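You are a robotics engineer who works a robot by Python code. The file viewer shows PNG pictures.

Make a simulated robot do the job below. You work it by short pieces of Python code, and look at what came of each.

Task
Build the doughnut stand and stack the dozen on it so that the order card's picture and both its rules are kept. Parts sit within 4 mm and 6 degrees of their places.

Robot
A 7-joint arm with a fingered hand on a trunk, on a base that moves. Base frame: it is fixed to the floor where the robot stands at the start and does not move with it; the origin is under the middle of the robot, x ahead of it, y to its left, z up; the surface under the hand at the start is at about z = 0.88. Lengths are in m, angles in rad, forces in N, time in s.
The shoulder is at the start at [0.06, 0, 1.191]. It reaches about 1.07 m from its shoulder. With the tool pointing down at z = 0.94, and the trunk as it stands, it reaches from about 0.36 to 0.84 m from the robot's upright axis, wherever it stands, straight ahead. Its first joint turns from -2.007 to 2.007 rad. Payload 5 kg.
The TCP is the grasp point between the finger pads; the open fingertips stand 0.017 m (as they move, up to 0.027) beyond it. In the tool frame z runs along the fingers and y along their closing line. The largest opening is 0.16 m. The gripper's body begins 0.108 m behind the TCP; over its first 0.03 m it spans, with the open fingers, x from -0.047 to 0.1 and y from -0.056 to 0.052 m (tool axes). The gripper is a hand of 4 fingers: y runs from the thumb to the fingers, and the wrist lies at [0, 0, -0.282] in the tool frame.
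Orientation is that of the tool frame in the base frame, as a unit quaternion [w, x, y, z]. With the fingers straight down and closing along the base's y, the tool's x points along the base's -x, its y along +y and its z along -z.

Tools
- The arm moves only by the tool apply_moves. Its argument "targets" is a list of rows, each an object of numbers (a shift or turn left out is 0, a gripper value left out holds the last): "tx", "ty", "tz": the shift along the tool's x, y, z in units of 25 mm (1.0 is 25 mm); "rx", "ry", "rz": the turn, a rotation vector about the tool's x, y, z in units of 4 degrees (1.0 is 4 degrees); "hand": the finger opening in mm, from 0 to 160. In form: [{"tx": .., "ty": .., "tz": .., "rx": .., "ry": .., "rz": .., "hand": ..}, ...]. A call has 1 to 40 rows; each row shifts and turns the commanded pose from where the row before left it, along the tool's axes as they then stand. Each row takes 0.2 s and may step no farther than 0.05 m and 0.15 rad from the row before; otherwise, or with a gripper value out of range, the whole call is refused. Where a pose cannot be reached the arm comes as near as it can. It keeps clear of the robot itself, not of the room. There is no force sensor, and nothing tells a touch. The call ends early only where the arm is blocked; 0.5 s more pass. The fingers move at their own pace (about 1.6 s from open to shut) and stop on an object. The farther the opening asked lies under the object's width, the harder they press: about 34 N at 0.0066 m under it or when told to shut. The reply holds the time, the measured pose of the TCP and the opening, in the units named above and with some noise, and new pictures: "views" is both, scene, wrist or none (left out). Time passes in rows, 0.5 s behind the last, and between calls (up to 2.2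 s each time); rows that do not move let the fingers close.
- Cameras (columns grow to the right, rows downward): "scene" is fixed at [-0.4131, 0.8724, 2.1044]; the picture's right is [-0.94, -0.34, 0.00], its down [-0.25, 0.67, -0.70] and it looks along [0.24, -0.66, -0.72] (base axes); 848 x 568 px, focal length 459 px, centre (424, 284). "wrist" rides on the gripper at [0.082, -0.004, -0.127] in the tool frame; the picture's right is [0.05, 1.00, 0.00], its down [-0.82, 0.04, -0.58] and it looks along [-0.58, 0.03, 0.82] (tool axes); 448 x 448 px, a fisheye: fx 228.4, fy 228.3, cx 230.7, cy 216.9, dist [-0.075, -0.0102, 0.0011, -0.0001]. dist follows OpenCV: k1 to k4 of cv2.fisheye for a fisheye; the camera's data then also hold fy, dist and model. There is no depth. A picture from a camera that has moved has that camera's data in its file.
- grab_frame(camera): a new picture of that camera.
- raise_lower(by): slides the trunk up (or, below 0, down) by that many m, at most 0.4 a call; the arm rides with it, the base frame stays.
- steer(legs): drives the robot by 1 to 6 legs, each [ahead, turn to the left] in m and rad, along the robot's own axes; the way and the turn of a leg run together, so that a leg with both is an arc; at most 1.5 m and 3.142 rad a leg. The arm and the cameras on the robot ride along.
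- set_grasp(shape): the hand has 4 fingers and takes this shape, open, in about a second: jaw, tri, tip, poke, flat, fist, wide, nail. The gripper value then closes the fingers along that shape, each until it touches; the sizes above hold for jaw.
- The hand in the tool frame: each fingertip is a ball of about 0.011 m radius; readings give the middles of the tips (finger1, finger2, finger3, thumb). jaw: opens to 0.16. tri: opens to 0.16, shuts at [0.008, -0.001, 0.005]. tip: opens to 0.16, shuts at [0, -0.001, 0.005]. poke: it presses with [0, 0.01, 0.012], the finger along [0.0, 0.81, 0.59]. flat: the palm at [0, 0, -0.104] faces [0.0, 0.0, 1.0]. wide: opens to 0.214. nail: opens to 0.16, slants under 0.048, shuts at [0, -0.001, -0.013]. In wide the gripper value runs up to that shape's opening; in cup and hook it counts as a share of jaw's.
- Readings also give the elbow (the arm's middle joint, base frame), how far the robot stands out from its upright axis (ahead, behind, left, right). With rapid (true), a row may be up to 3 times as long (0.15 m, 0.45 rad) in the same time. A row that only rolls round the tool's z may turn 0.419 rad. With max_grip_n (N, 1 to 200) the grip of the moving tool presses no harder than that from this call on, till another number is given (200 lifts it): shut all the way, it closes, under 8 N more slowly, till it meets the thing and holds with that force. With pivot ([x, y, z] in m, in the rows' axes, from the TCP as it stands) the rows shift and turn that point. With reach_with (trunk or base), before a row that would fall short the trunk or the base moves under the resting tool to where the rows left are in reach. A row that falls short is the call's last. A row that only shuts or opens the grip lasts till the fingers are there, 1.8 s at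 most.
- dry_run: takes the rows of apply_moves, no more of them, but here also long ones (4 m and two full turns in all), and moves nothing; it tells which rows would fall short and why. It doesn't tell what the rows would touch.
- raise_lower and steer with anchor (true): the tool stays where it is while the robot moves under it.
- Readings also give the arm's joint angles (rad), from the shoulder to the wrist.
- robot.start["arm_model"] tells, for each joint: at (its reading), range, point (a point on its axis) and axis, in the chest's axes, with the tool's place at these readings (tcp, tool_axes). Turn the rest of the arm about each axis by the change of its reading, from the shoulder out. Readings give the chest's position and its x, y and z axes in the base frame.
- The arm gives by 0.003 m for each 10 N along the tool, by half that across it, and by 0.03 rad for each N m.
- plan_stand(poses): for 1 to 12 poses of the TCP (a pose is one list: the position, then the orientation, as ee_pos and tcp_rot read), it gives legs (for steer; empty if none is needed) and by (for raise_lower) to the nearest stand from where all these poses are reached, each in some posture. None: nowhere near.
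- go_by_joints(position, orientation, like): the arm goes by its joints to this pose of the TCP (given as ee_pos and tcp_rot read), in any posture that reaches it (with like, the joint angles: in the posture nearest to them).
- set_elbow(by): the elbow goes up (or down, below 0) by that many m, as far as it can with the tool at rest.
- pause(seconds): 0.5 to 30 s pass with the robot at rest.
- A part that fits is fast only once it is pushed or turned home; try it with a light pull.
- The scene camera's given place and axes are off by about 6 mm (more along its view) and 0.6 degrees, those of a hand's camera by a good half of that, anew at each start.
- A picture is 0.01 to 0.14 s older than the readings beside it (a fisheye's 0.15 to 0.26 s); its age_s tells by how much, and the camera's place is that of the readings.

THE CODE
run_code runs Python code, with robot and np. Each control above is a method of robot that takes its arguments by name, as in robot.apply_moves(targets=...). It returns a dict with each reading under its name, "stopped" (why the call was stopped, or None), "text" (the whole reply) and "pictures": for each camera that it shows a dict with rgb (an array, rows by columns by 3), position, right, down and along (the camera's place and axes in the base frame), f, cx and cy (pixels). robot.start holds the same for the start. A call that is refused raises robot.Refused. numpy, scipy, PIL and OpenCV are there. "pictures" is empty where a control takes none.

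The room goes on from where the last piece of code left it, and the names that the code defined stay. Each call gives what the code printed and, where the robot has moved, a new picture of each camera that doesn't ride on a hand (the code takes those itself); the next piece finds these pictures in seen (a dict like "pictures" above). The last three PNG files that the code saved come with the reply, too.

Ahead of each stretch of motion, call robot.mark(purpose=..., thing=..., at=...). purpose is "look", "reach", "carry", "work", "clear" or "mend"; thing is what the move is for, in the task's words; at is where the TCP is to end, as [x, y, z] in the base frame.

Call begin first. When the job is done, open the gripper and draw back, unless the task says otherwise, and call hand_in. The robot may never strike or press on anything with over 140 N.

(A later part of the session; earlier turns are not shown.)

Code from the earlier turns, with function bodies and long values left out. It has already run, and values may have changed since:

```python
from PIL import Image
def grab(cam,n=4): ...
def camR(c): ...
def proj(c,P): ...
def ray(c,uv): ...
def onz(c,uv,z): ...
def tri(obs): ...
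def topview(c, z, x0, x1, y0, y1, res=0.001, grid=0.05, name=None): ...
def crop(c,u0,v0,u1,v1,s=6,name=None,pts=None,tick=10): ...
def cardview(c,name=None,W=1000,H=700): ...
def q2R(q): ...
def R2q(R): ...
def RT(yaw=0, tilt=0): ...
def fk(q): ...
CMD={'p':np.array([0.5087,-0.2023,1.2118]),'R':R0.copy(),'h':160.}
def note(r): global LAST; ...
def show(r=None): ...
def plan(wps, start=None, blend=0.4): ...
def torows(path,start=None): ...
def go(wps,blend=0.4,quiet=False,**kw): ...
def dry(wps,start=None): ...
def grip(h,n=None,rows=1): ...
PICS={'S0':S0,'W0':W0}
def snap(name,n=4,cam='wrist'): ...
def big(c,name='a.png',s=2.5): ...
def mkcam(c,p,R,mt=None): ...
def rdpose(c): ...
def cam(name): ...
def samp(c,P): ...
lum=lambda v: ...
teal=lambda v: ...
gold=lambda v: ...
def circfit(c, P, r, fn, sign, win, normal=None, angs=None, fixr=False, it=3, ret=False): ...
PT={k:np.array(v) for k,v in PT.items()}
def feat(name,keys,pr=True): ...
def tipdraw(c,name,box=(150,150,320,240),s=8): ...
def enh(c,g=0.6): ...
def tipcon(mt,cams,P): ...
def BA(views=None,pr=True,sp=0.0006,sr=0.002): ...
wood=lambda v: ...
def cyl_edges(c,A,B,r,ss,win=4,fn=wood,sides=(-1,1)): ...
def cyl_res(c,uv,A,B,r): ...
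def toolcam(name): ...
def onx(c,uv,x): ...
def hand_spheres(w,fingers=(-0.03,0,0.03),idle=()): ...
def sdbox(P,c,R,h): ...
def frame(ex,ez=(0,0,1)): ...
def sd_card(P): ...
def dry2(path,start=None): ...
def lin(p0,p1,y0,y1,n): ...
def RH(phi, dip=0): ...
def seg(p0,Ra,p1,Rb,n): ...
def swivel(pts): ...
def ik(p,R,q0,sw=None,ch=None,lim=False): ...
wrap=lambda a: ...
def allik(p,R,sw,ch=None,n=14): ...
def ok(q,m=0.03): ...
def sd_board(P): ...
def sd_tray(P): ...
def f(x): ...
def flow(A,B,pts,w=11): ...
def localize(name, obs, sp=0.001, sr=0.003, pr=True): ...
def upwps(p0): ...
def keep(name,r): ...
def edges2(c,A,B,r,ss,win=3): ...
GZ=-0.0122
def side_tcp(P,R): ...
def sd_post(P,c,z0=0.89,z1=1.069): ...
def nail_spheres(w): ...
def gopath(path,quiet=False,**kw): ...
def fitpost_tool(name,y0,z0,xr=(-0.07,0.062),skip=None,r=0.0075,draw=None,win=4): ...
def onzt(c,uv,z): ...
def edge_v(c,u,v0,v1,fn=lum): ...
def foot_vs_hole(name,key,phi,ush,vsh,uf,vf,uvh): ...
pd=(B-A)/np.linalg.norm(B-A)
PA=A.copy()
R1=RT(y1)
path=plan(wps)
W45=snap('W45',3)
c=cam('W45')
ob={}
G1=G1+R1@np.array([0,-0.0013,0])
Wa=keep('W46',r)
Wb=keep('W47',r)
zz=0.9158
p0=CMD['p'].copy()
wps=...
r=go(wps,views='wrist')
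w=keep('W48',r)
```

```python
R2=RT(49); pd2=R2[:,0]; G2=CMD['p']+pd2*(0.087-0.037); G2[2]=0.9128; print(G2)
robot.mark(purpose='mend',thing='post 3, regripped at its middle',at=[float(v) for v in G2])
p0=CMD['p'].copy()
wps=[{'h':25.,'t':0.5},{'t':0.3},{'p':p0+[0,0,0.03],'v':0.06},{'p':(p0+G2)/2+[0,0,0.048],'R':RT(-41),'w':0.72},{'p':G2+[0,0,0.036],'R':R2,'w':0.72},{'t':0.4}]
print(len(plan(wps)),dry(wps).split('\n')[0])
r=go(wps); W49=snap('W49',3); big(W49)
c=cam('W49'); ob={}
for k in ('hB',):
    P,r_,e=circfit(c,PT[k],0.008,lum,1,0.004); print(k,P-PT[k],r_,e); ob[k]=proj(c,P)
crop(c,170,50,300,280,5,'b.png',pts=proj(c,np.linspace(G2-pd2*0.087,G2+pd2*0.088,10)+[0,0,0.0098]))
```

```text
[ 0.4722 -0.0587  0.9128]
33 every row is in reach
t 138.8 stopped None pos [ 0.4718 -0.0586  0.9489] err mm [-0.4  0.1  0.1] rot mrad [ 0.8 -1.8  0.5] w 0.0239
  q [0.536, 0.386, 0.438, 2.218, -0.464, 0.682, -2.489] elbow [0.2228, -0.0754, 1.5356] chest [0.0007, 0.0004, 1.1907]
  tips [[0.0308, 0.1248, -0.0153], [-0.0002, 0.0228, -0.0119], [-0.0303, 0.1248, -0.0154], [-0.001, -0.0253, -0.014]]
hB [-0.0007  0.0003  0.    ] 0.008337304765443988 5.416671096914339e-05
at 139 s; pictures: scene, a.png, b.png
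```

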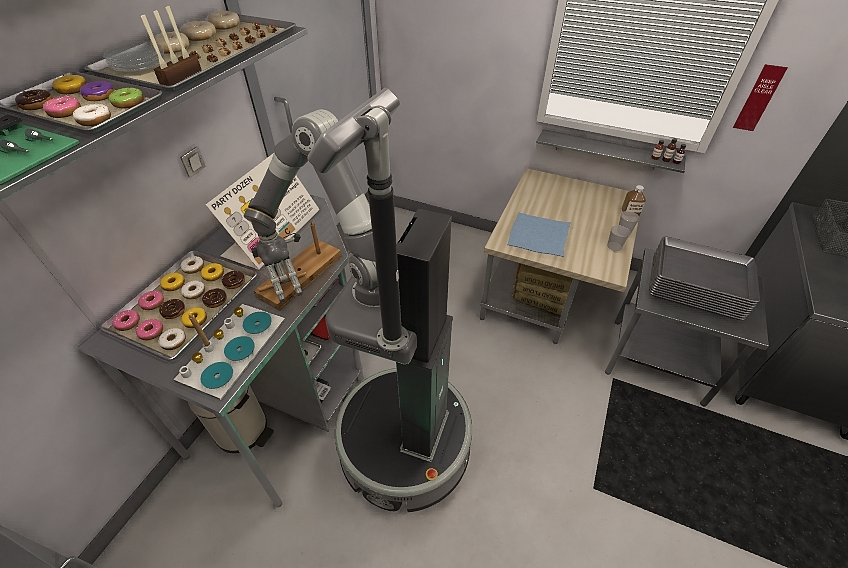

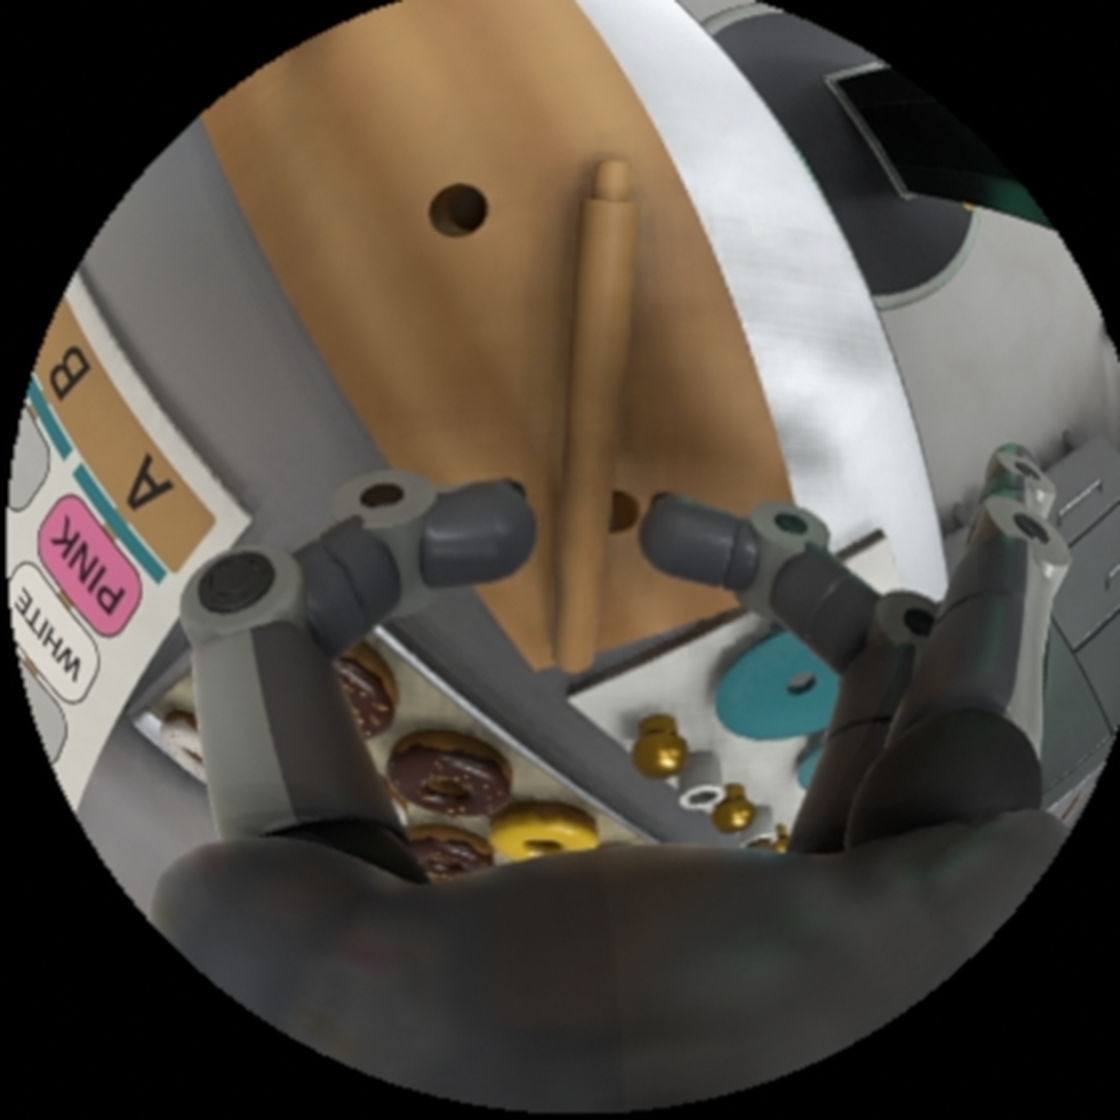

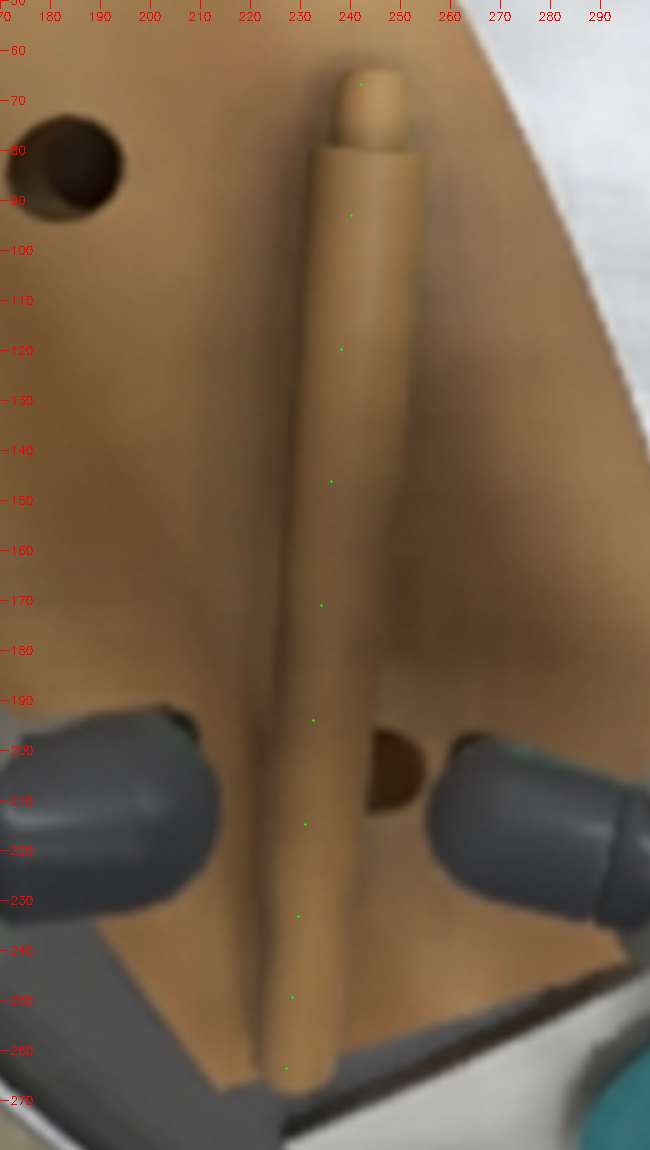

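```python
G2=G2+R2@np.array([0,0.0026,0]); G2[2]=0.9122
r=go([{'p':G2+[0,0,0.018],'v':0.05},{'p':G2,'v':0.03},{'t':0.3}],views='wrist'); Wa=keep('W50',r)
r=robot.apply_moves(targets=[{'hand':0},{'tx':0},{'tx':0},{'tx':0},{'tx':0}],max_grip_n=5,views='wrist'); CMD['h']=0.; note(r); show(r); Wb=keep('W51',r)
r=go([{'p':CMD['p']+[0,0,0.012],'v':0.03},{'t':0.6}],blend=0.2,views='wrist'); Wc=keep('W52',r)
Image.fromarray(np.hstack([crop(enh(x),170,50,310,310,3) for x in (Wa,Wb,Wc)])).save('a.png')
print(flow(Wb,Wc,[(258,84),(228,84),(226,296),(160,198),(305,208)]))
```

```text
t 140.9 stopped None pos [ 0.4706 -0.0567  0.9142] err mm [0.4 0.3 2. ] rot mrad [ 1.7 -3.6  0.5] w 0.0255
  q [0.489, 0.463, 0.391, 2.231, -0.506, 0.585, -2.398] elbow [0.2487, -0.084, 1.5226] chest [0.0004, 0.0004, 1.1907]
  tips [[0.0308, 0.1248, -0.0153], [-0.0002, 0.0228, -0.0119], [-0.0303, 0.1248, -0.0154], [-0.001, -0.0253, -0.014]]
t 142.4 stopped None pos [ 0.4711 -0.0569  0.9138] err mm [0.9 0.1 1.6] rot mrad [ 1.7 -3.6  0.5] w 0.0136
  q [0.489, 0.464, 0.389, 2.231, -0.506, 0.583, -2.396] elbow [0.2495, -0.082, 1.5246] chest [0.0006, 0.0003, 1.1907]
  tips [[0.0298, 0.112, -0.0052], [0.0001, 0.0148, -0.0132], [-0.0292, 0.1136, -0.0062], [-0.0007, -0.0198, -0.0147]]
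t 143.9 stopped None pos [ 0.4707 -0.0561  0.9235] err mm [ 0.5  0.9 -0.7] rot mrad [ 1.7 -3.6  0.5] w 0.0124
  q [0.506, 0.44, 0.408, 2.231, -0.494, 0.613, -2.423] elbow [0.2386, -0.079, 1.5253] chest [0.0008, 0.0003, 1.1907]
  tips [[0.0307, 0.0997, 0.002], [-0.0006, 0.0149, -0.0121], [-0.0297, 0.101, 0.0007], [-0.0002, -0.0201, -0.0144]]
[[-4.2598 -5.7853]
 [ 0.9072  0.0669]
 [13.3687  8.1666]
 [ 0.3829 -0.0953]
 [ 0.1368  0.1599]]
at 144 s; pictures: scene, a.png
```

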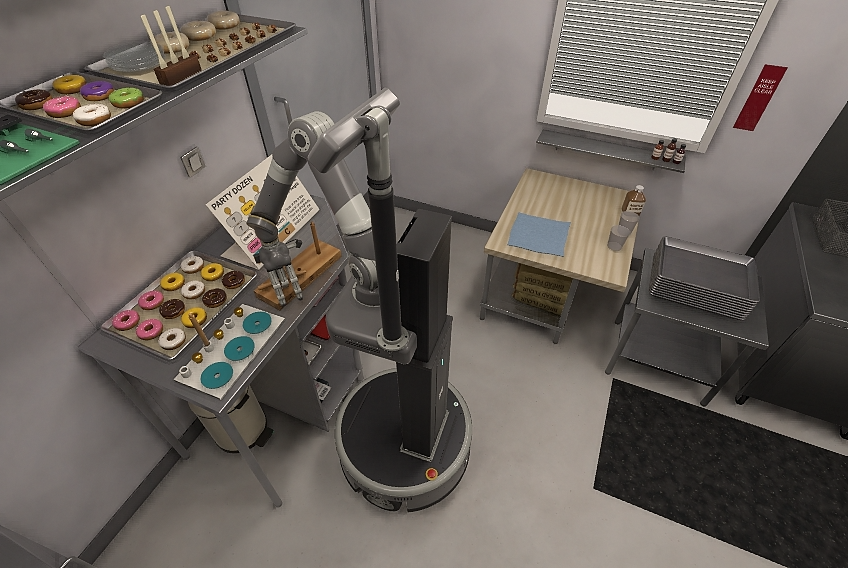

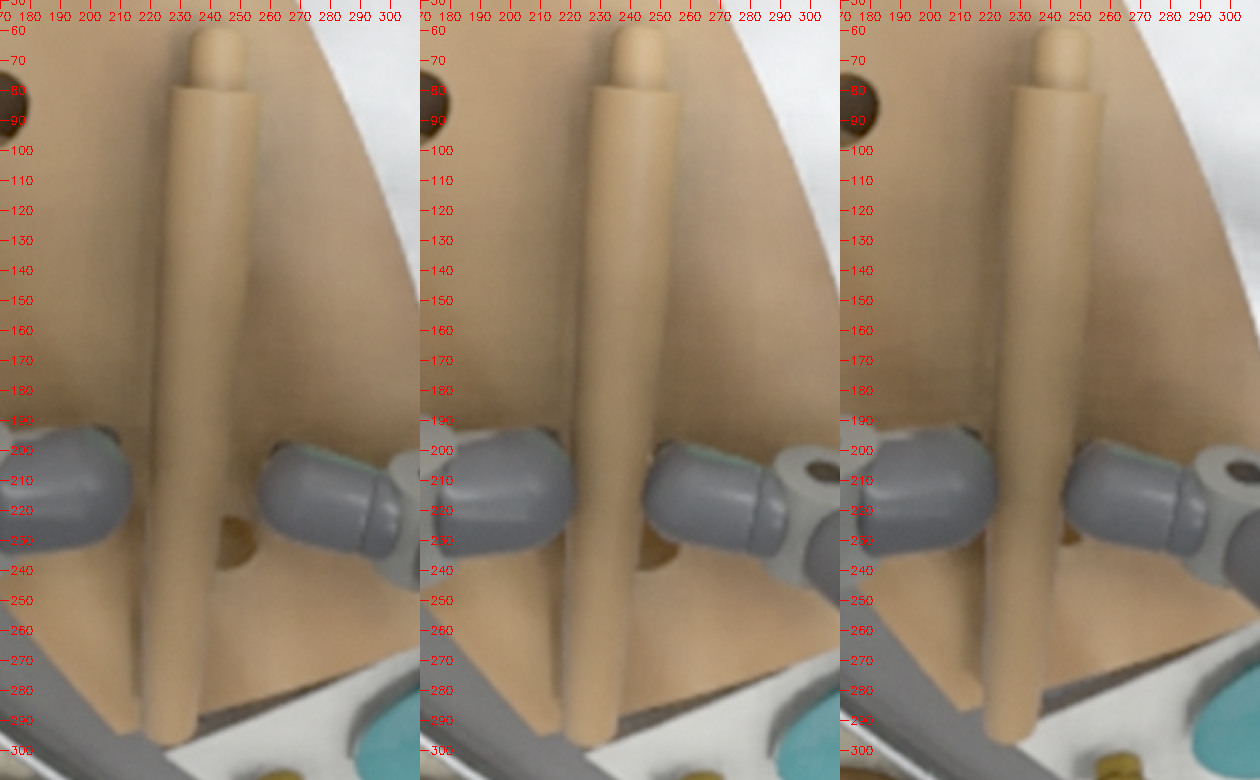

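```python
foot=np.array([-0.0852,-0.0013,-0.0098]); RB=RH(-76); pB0=PT['hB']+[0,0,0.009]-RB@foot
robot.mark(purpose='carry',thing='post 3',at=[float(v) for v in pB0-[0,0,0.033]])
p0=CMD['p'].copy()
wps=[{'p':p0+[0,-0.003,0.035],'v':0.07},{'p':[0.467,-0.085,1.0],'R':RT(70,-30),'w':0.6,'v':0.1},{'p':pB0+[0.002,0.012,0.014],'R':RT(100,-80),'w':0.6},{'p':pB0+[0,0,0.004],'R':RB,'w':0.4},{'p':pB0,'t':0.3},{'t':0.7}]
path=plan(wps); hs=np.r_[nail_spheres(0.012),[[-0.086,0,-0.01,0.007],[0.09,0,-0.01,0.005],[0.03,0.1,0.002,0.011],[-0.03,0.1,0.002,0.011]]]
print(len(path),[min(round(float((f_(p+hs[:,:3]@R.T)-hs[:,3]).min()*1000)) for p,R,h in path[2:]) for f_ in (sd_board,sd_card,lambda P:sd_post(P,PT['hC']),lambda P:sd_post(P,PT['t2']))]); t_=dry(wps); print(t_)
if 'every row' in t_:
    r=gopath(path); w=snap('W53',3); big(w); crop(w,195,265,265,325,12,'b.png')
```

```text
26 [3, 136, 76, 107]
every row is in reach
fingertips at the last pose, as now bent (base frame): [[0.359, -0.178, 1.039], [0.438, -0.143, 1.009], [0.358, -0.177, 0.979], [0.472, -0.133, 1.009]]
t 149.2 stopped None pos [ 0.4557 -0.1504  1.0094] err mm [0.4 0.9 0.1] rot mrad [-1.4  2.9  1.3] w 0.0115
  q [-0.41, 0.892, -0.051, 2.292, -2.025, 1.848, -2.122] elbow [0.3579, 0.1304, 1.4034] chest [0.0008, 0.0004, 1.1903]
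  tips [[0.0307, 0.0997, 0.002], [-0.0006, 0.0149, -0.0121], [-0.0303, 0.1002, 0.0017], [-0.0002, -0.0188, -0.014]]
at 149 s; pictures: scene, a.png, b.png
```

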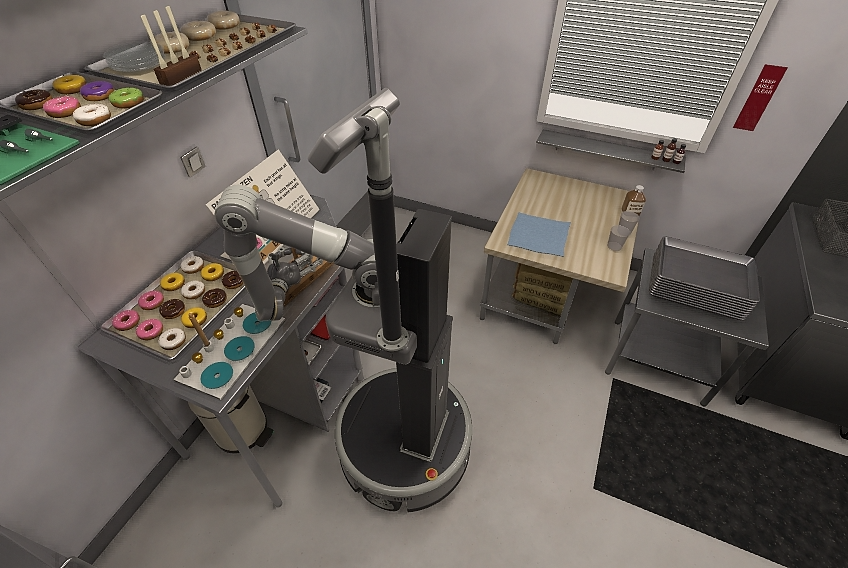

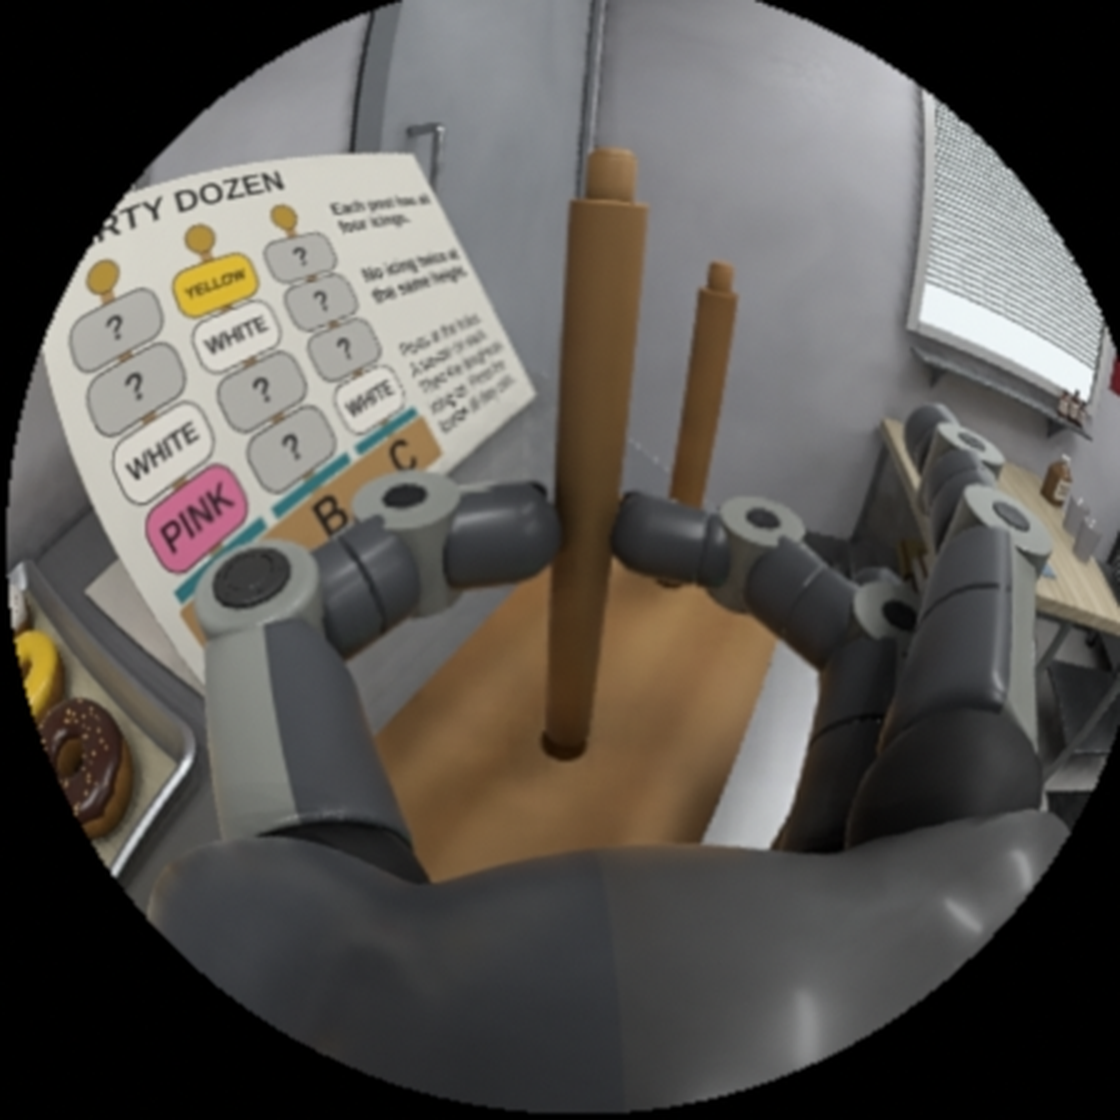

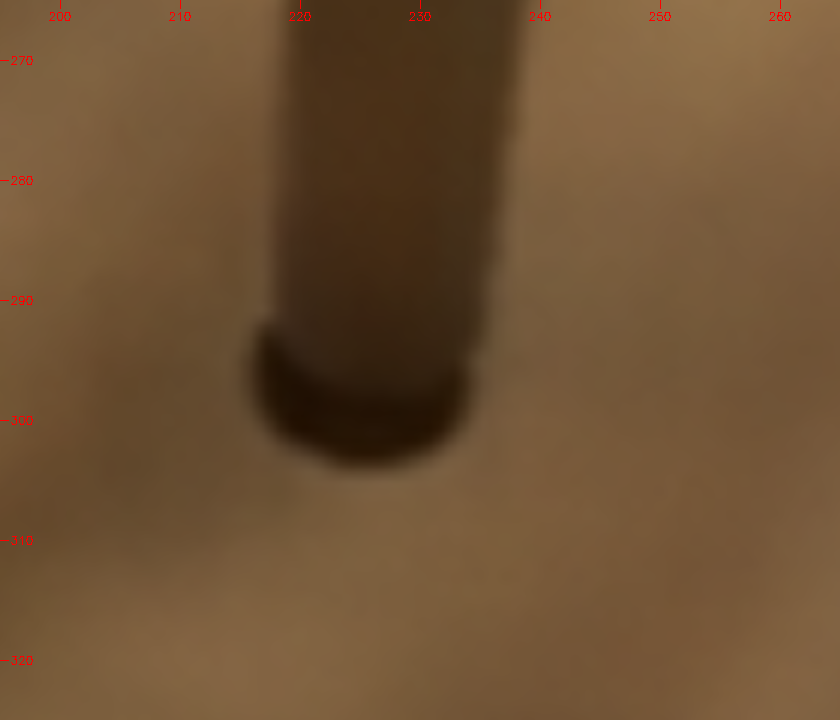

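```python
d,F=foot_vs_hole('W53','hB',-76,245,59.5,226,298,(225.3,296.5))
ct=toolcam('W53')
def hole_uv(name,F,h): return proj(toolcam(name),F-[h,0,0])
corr=RB@np.array([0,d[1],d[2]])
r=go([{'p':CMD['p']+corr+[0,0,-(-d[0]-0.003)],'t':0.4},{'t':0.6}],blend=0.2); w2=snap('W54',3)
uvh=hole_uv('W54',F,0.003)
d2,F2=foot_vs_hole('W54','hB',-76,245,59.5,226,297,uvh); crop(w2,195,265,265,325,12,'b.png')
```

```text
W53 low [-0.0736 -0.0007 -0.0112] mid [ 0.     -0.0008 -0.0127] high [ 0.05   -0.001  -0.0137] res 0.11272996663422985
top v 59.85 foot v 297.86 foot tool [-0.0856 -0.0006 -0.0092] hole-foot in tool (x,y,z) mm [-8.7 -0.7  0.2] hole vs model [ 0.4 -0.   0. ] 8.093084823757556e-05
t 150.5 stopped None pos [ 0.4556 -0.1513  1.0036] err mm [-0.4  0.1 -0. ] rot mrad [-0.2  2.   0.1] w 0.0115
  q [-0.408, 0.909, -0.051, 2.283, -2.025, 1.847, -2.114] elbow [0.3605, 0.1283, 1.3971] chest [0.0008, 0.0005, 1.1903]
  tips [[0.0307, 0.0997, 0.002], [-0.0006, 0.0149, -0.0121], [-0.0303, 0.1002, 0.0017], [-0.0002, -0.0188, -0.014]]
W54 low [-0.0737 -0.0007 -0.0115] mid [ 0.     -0.0008 -0.0127] high [ 0.05   -0.001  -0.0136] res 0.13133973442606062
top v 59.95 foot v 298.05 foot tool [-0.0857 -0.0006 -0.0094] hole-foot in tool (x,y,z) mm [-2.8 -0.5 -0.6] hole vs model [-0.1  0.2  0. ] 8.992888348931596e-05
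at 151 s; pictures: scene, b.png
```

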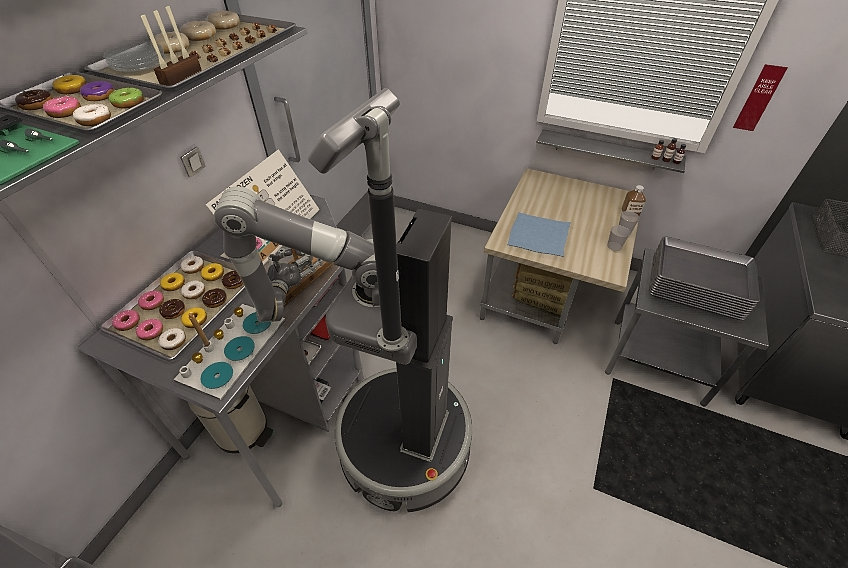

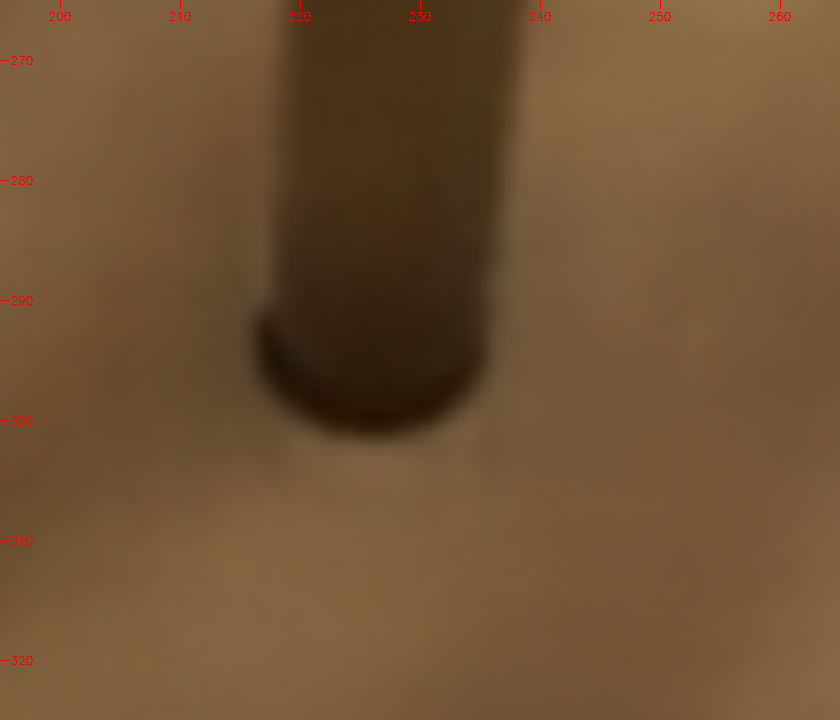

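```python
def topv(c,u,v): return edge_v(c,u,v-4,v+4)
v0=topv(w2,245,59.5)
r=go([{'p':CMD['p']+RB@np.array([0,-0.0003,-0.0004])+[0,0,-0.006],'t':0.6},{'t':0.4}],blend=0.2,views='wrist'); w3=keep('W55',r); v1=topv(w3,245,59.5); print(v0,v1,r['grip_width'])
w4=w3
if abs(v1-v0)<1.2 and r['grip_width']>0.008:
    r=go([{'p':CMD['p']+[0,0,-0.022],'v':0.025},{'t':0.3}],blend=0.2,views='wrist'); w4=keep('W56',r); print(topv(w4,245,58))
Image.fromarray(np.hstack([crop(x,190,40,290,320,3) for x in (w3,w4)])).save('a.png')
```

```text
t 151.8 stopped None pos [ 0.4566 -0.152   0.9972] err mm [ 0.4 -1.1 -0.4] rot mrad [-1.1  0.9 -0.7] w 0.0115
  q [-0.408, 0.927, -0.051, 2.272, -2.023, 1.845, -2.105] elbow [0.365, 0.1307, 1.394] chest [0.0008, 0.0005, 1.1903]
  tips [[0.0307, 0.0997, 0.002], [-0.0006, 0.0149, -0.0121], [-0.0303, 0.1002, 0.0017], [-0.0002, -0.0188, -0.014]]
59.90551521264235 60.350969594834815 0.0115
t 153.3 stopped None pos [ 0.4579 -0.1497  0.9757] err mm [1.7 1.2 0.1] rot mrad [-2.  -0.2  2.4] w 0.0113
  q [-0.394, 0.988, -0.035, 2.239, -2.032, 1.855, -2.079] elbow [0.3783, 0.1314, 1.3699] chest [0.0006, 0.0005, 1.1905]
  tips [[0.0307, 0.0997, 0.002], [-0.0006, 0.0149, -0.0121], [-0.0303, 0.1002, 0.0017], [-0.0002, -0.0188, -0.014]]
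58.73918202581026
at 153 s; pictures: scene, a.png
```

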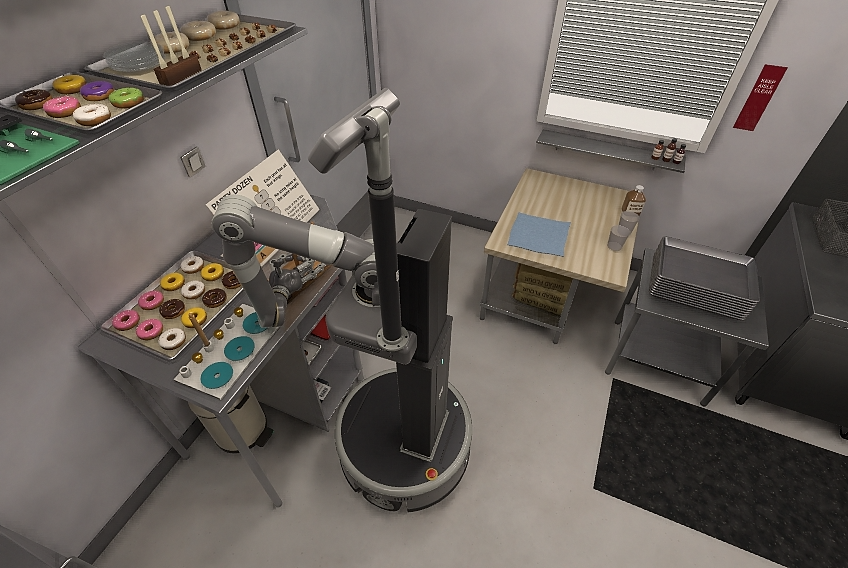

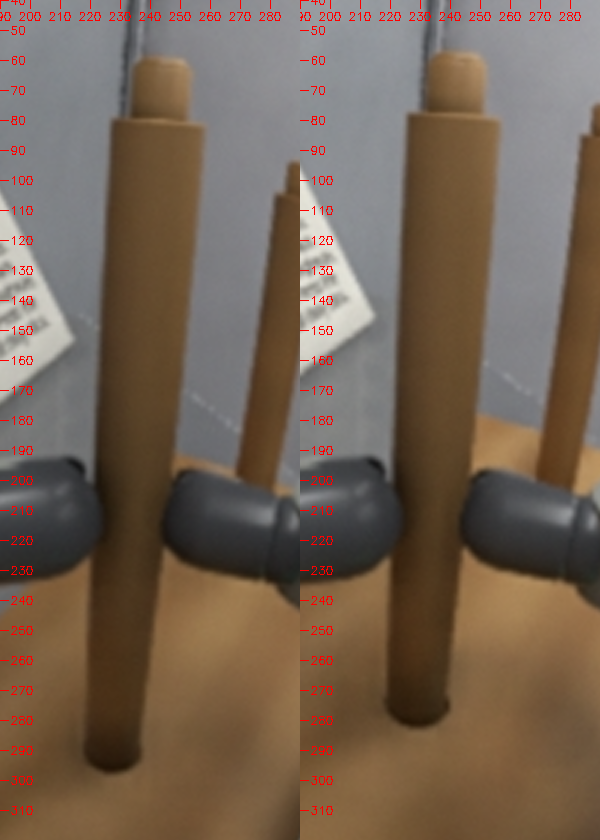

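```python
snap('W57'); big(PICS['W57'],'a.png',2)
snap('S57',cam='scene'); big(PICS['S57'],'b.png',2)
print(PICS['W57'].keys())
import dis
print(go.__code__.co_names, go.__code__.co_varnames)
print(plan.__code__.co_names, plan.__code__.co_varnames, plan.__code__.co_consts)
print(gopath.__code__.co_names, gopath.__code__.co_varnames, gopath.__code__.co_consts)
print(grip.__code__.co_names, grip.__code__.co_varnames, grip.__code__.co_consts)
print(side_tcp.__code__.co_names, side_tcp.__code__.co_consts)
print(nail_spheres(0.038))
print(LAST.keys() if hasattr(LAST,'keys') else LAST)
```

```text
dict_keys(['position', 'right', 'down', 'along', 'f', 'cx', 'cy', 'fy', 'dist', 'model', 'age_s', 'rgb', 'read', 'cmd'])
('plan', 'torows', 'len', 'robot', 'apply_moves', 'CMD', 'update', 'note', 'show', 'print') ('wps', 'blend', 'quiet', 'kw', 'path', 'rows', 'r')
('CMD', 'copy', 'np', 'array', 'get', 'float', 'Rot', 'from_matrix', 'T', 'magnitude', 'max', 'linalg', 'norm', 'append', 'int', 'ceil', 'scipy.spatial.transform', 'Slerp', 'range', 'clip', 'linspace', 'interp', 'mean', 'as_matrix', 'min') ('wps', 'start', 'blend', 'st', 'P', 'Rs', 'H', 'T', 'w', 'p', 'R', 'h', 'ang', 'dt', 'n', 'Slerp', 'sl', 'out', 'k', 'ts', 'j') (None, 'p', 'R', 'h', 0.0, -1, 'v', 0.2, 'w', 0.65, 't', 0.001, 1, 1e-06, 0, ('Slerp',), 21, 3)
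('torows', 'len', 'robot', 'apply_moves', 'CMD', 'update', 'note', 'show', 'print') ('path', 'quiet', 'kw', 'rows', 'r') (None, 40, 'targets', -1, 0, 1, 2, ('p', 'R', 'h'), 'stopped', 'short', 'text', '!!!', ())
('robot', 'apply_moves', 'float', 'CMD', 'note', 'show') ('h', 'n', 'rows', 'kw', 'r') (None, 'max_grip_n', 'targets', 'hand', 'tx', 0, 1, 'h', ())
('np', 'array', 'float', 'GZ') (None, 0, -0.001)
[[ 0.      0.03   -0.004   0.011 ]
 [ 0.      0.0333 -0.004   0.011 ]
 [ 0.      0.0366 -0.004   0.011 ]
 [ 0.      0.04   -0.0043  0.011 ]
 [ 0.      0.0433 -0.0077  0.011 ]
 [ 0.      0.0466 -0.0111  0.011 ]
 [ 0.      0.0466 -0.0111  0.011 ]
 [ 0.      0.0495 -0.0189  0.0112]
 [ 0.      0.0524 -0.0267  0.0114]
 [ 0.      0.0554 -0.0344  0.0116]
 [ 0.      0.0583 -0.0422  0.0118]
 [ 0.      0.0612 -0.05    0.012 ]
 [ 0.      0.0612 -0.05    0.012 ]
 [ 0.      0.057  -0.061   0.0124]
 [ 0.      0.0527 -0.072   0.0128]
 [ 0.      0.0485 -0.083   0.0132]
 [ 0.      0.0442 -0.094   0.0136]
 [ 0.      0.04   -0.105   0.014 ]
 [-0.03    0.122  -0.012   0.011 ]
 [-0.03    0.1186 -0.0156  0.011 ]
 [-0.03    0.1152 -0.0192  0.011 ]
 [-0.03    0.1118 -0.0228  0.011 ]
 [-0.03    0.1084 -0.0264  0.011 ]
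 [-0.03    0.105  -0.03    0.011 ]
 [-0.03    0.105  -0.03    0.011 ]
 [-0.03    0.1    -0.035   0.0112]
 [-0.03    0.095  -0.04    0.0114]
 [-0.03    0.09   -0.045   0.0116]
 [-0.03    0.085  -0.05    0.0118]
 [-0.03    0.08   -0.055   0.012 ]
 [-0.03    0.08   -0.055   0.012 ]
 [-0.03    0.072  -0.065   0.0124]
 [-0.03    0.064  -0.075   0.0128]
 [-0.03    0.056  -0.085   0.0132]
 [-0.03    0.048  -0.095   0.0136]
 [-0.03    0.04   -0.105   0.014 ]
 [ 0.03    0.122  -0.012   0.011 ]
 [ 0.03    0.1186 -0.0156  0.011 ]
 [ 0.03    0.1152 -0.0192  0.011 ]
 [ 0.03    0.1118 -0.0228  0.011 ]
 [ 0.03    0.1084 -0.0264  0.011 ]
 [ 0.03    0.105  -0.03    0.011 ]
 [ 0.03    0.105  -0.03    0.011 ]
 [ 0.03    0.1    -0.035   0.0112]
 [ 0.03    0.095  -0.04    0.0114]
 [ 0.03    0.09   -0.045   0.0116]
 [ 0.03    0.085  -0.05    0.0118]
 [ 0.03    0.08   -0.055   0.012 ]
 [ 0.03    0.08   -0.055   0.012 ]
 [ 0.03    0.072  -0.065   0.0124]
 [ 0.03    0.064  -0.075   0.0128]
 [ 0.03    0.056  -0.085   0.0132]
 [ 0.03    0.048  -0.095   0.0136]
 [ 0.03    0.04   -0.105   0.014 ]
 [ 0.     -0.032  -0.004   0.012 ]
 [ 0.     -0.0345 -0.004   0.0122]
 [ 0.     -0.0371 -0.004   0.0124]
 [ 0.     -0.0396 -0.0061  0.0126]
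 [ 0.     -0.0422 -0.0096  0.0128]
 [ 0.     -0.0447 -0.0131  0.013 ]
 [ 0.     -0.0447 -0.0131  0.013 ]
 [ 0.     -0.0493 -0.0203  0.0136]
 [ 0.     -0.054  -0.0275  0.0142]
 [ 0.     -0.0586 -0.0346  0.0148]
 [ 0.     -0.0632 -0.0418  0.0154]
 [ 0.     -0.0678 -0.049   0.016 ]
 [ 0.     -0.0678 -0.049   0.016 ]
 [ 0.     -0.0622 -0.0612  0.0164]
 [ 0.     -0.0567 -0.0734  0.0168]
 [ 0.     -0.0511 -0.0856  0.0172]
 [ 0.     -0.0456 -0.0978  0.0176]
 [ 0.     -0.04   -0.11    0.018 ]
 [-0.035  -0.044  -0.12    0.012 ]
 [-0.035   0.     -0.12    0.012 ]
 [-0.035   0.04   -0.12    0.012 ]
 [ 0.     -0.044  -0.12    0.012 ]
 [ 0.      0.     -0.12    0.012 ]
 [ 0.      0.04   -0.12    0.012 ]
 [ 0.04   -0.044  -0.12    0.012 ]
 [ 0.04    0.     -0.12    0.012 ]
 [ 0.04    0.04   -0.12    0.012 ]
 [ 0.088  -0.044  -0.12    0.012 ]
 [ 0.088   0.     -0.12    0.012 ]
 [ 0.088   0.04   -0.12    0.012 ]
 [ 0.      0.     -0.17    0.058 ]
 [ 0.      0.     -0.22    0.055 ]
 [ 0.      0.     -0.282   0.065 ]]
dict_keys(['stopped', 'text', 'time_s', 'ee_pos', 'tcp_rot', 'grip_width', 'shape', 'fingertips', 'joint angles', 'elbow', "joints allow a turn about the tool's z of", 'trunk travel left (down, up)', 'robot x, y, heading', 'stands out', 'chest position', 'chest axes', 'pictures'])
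at 153 s; pictures: a.png, b.png
```

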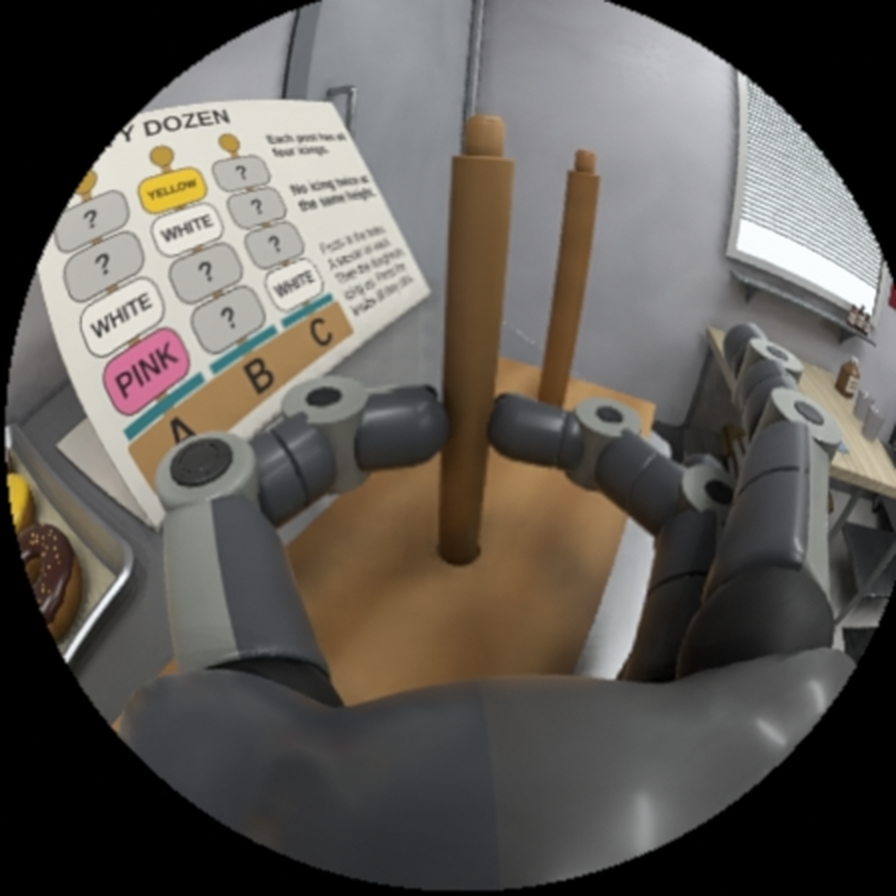

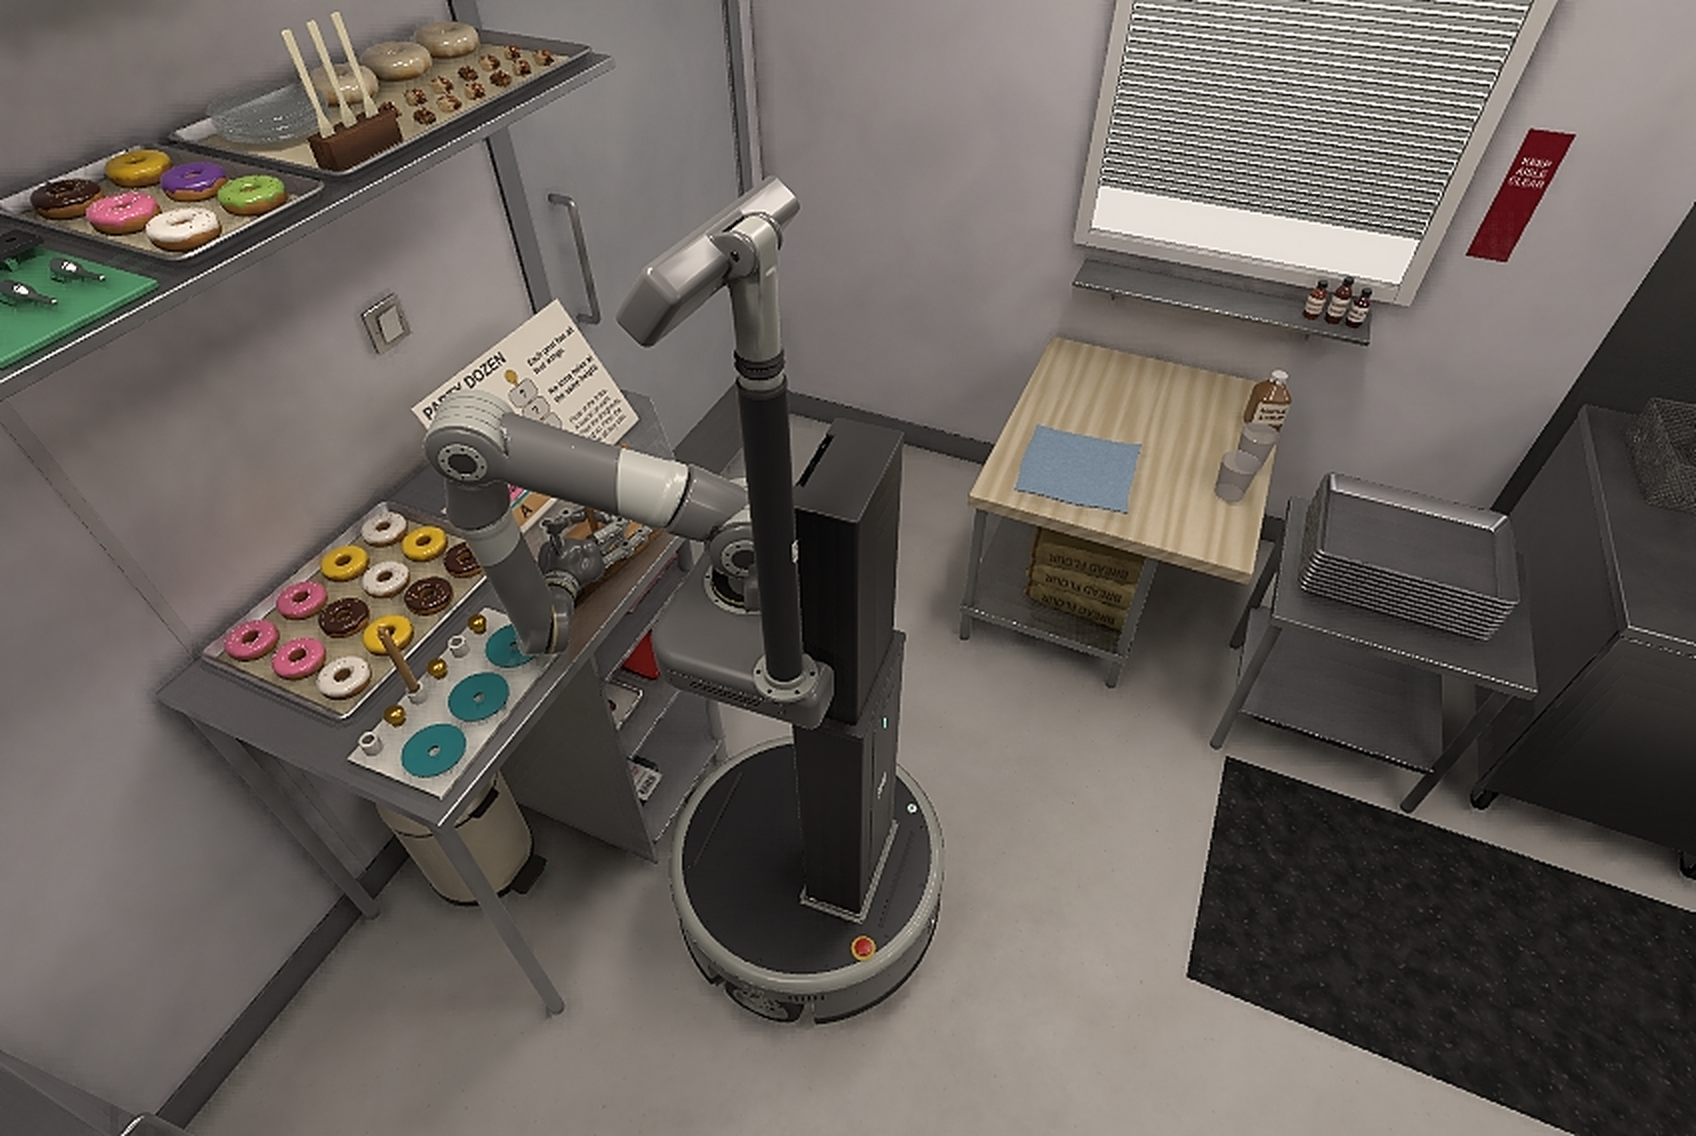

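```python
print(GZ)
RB=RH(-76)
P2=np.array([0.5516,0.2643,0.989])
R2=RH(-42)
g2=side_tcp(P2,R2); print(g2)
p0=CMD['p'].copy()
wps=[dict(p=p0,R=RB,h=38,t=0.6),dict(p=p0,R=RB,h=38,t=0.2),
     dict(p=p0-0.055*RB[:,2]+[0,0,0.012],R=RB,h=38,v=0.12),
     dict(p=np.array([0.425,0.08,1.0]),R=RH(-72),h=44,v=0.28),
     dict(p=np.array([0.445,0.26,1.0]),R=RH(-55),h=44,v=0.28),
     dict(p=g2-0.055*R2[:,2],R=R2,h=44,v=0.2),
     dict(p=g2-0.055*R2[:,2],R=R2,h=44,t=0.4)]
path=plan(wps)
print(len(path))
def clear_report(path,sph,obst):
    for i,(p,R,h) in enumerate(path):
        S=sph(h/1000.)
        W=p+S[:,:3]@R.T
        print(i,np.round(p,3),int(h),{k:round(float(np.min(f(W)-S[:,3]))*1000) for k,f in obst.items()})
obst={'p2':lambda W:sd_post(W,P2[:2]),'pB':lambda W:sd_post(W,PT['hB'][:2]),'board':sd_board,'card':sd_card}
clear_report(path,nail_spheres,obst)
print(dry(wps))
```

```text
-0.0122
[0.56   0.2554 0.989 ]
19
0 [ 0.456 -0.151  0.976] 12 {'p2': 144, 'pB': 0, 'board': 6, 'card': 136}
1 [ 0.456 -0.151  0.976] 25 {'p2': 144, 'pB': 6, 'board': 6, 'card': 134}
2 [ 0.456 -0.151  0.976] 37 {'p2': 144, 'pB': 12, 'board': 6, 'card': 132}
3 [ 0.456 -0.151  0.976] 38 {'p2': 144, 'pB': 12, 'board': 6, 'card': 132}
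4 [ 0.455 -0.145  0.977] 38 {'p2': 141, 'pB': 12, 'board': 7, 'card': 135}
5 [ 0.451 -0.129  0.98 ] 38 {'p2': 135, 'pB': 16, 'board': 13, 'card': 145}
6 [ 0.445 -0.104  0.985] 39 {'p2': 127, 'pB': 34, 'board': 24, 'card': 160}
7 [ 0.44  -0.064  0.99 ] 40 {'p2': 120, 'pB': 68, 'board': 39, 'card': 181}
8 [ 0.434 -0.01   0.994] 42 {'p2': 123, 'pB': 118, 'board': 66, 'card': 211}
9 [0.429 0.045 0.997] 44 {'p2': 117, 'pB': 171, 'board': 76, 'card': 250}
10 [0.429 0.1   1.   ] 44 {'p2': 97, 'pB': 221, 'board': 98, 'card': 293}
11 [0.433 0.155 1.   ] 44 {'p2': 61, 'pB': 270, 'board': 130, 'card': 337}
12 [0.44  0.209 1.   ] 44 {'p2': 56, 'pB': 307, 'board': 160, 'card': 385}
13 [0.455 0.253 0.998] 44 {'p2': 49, 'pB': 330, 'board': 173, 'card': 408}
14 [0.484 0.277 0.994] 44 {'p2': 39, 'pB': 334, 'board': 171, 'card': 395}
15 [0.51  0.288 0.99 ] 44 {'p2': 36, 'pB': 333, 'board': 167, 'card': 380}
16 [0.519 0.292 0.989] 44 {'p2': 38, 'pB': 333, 'board': 167, 'card': 375}
17 [0.519 0.292 0.989] 44 {'p2': 38, 'pB': 333, 'board': 167, 'card': 375}
18 [0.519 0.292 0.989] 44 {'p2': 38, 'pB': 333, 'board': 167, 'card': 375}
every row is in reach
fingertips at the last pose, as now bent (base frame): [[0.454, 0.217, 1.019], [0.501, 0.289, 0.989], [0.454, 0.217, 0.959], [0.522, 0.316, 0.99]]
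at 153 s; pictures: scene
```

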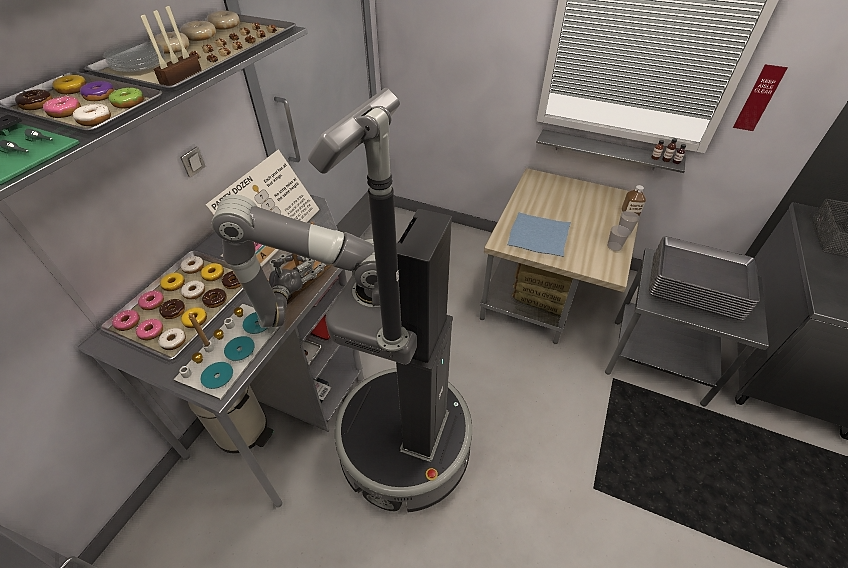

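```python
pb=p0-0.055*RB[:,2]+[0,0,0.012]
robot.mark(purpose='clear',thing='post in hole B',at=pb.tolist())
go([dict(p=p0,R=RB,h=38,t=0.6),dict(p=p0,R=RB,h=38,t=0.2),dict(p=pb,R=RB,h=40,v=0.12)])
pre=g2-0.05*R2[:,2]
robot.mark(purpose='reach',thing='last post',at=g2.tolist())
r=go([dict(p=np.array([0.425,0.08,1.0]),R=RH(-72),h=44,v=0.28),
     dict(p=np.array([0.445,0.26,1.0]),R=RH(-55),h=44,v=0.28),
     dict(p=pre,R=R2,h=44,v=0.2),
     dict(p=pre,R=R2,h=44,t=0.4)])
snap('W58'); big(PICS['W58'],'a.png',2)
print(fitpost_tool('W58',-0.001,0.038,draw='b.png'))
```

```text
t 156.9 stopped None pos [ 0.4431 -0.0977  0.9869] err mm [ 0.2 -0.2 -0.7] rot mrad [-0.2  2.   2.4] w 0.0384
  q [-0.476, 0.956, 0.031, 2.231, -1.944, 1.93, -2.149] elbow [0.3626, 0.1576, 1.3848] chest [0.0009, 0.0003, 1.1909]
  tips [[0.0295, 0.1252, -0.015], [0.0006, 0.0306, -0.0123], [-0.0294, 0.1235, -0.0145], [0.0003, -0.0328, -0.0152]]
Traceback (most recent call last):
  File "code85", line 6, in <module>
    r=go([dict(p=np.array([0.425,0.08,1.0]),R=RH(-72),h=44,v=0.28),
  File "code7", line 41, in go
    r=robot.apply_moves(targets=rows,**kw)
Refused: row 3 steps farther than a row can; nothing moved
at 157 s; pictures: scene
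```

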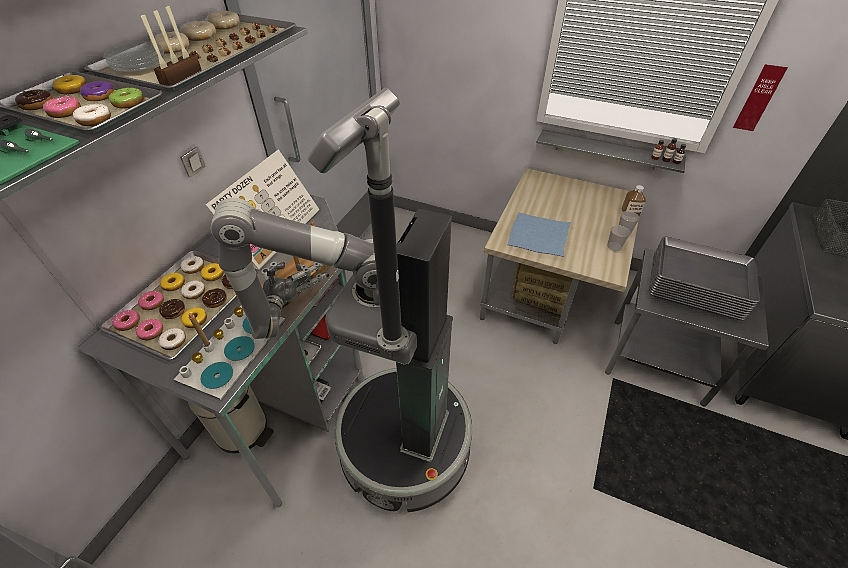

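```python
r=go([dict(p=np.array([0.425,0.08,1.0]),R=RH(-72),h=44,v=0.235),
     dict(p=np.array([0.445,0.26,1.0]),R=RH(-55),h=44,v=0.235),
     dict(p=pre,R=R2,h=44,v=0.2),
     dict(p=pre,R=R2,h=44,t=0.4)])
snap('W58'); big(PICS['W58'],'a.png',2)
print(fitpost_tool('W58',-0.001,0.038,draw='b.png'))
```

```text
t 159.8 stopped None pos [0.523  0.2884 0.9906] err mm [ 0.2 -0.4  1.6] rot mrad [-0.2 -4.5 -3.5] w 0.0418
  q [-1.052, 1.079, 0.038, 1.688, -2.075, 2.087, -2.637] elbow [0.2395, 0.3138, 1.3367] chest [0.0007, 0.0006, 1.1904]
  tips [[0.0295, 0.1252, -0.015], [0.0007, 0.0319, -0.0108], [-0.0294, 0.1235, -0.0145], [0.0001, -0.0349, -0.0141]]
W58 low [-0.07   -0.0022  0.0325] mid [ 0.     -0.0027  0.0325] high [ 0.062  -0.0032  0.0326] res 0.26007344132467103
<function fitpost_tool.<locals>.<lambda> at 0x7fd6a1358fe0>
at 160 s; pictures: scene, a.png, b.png
```

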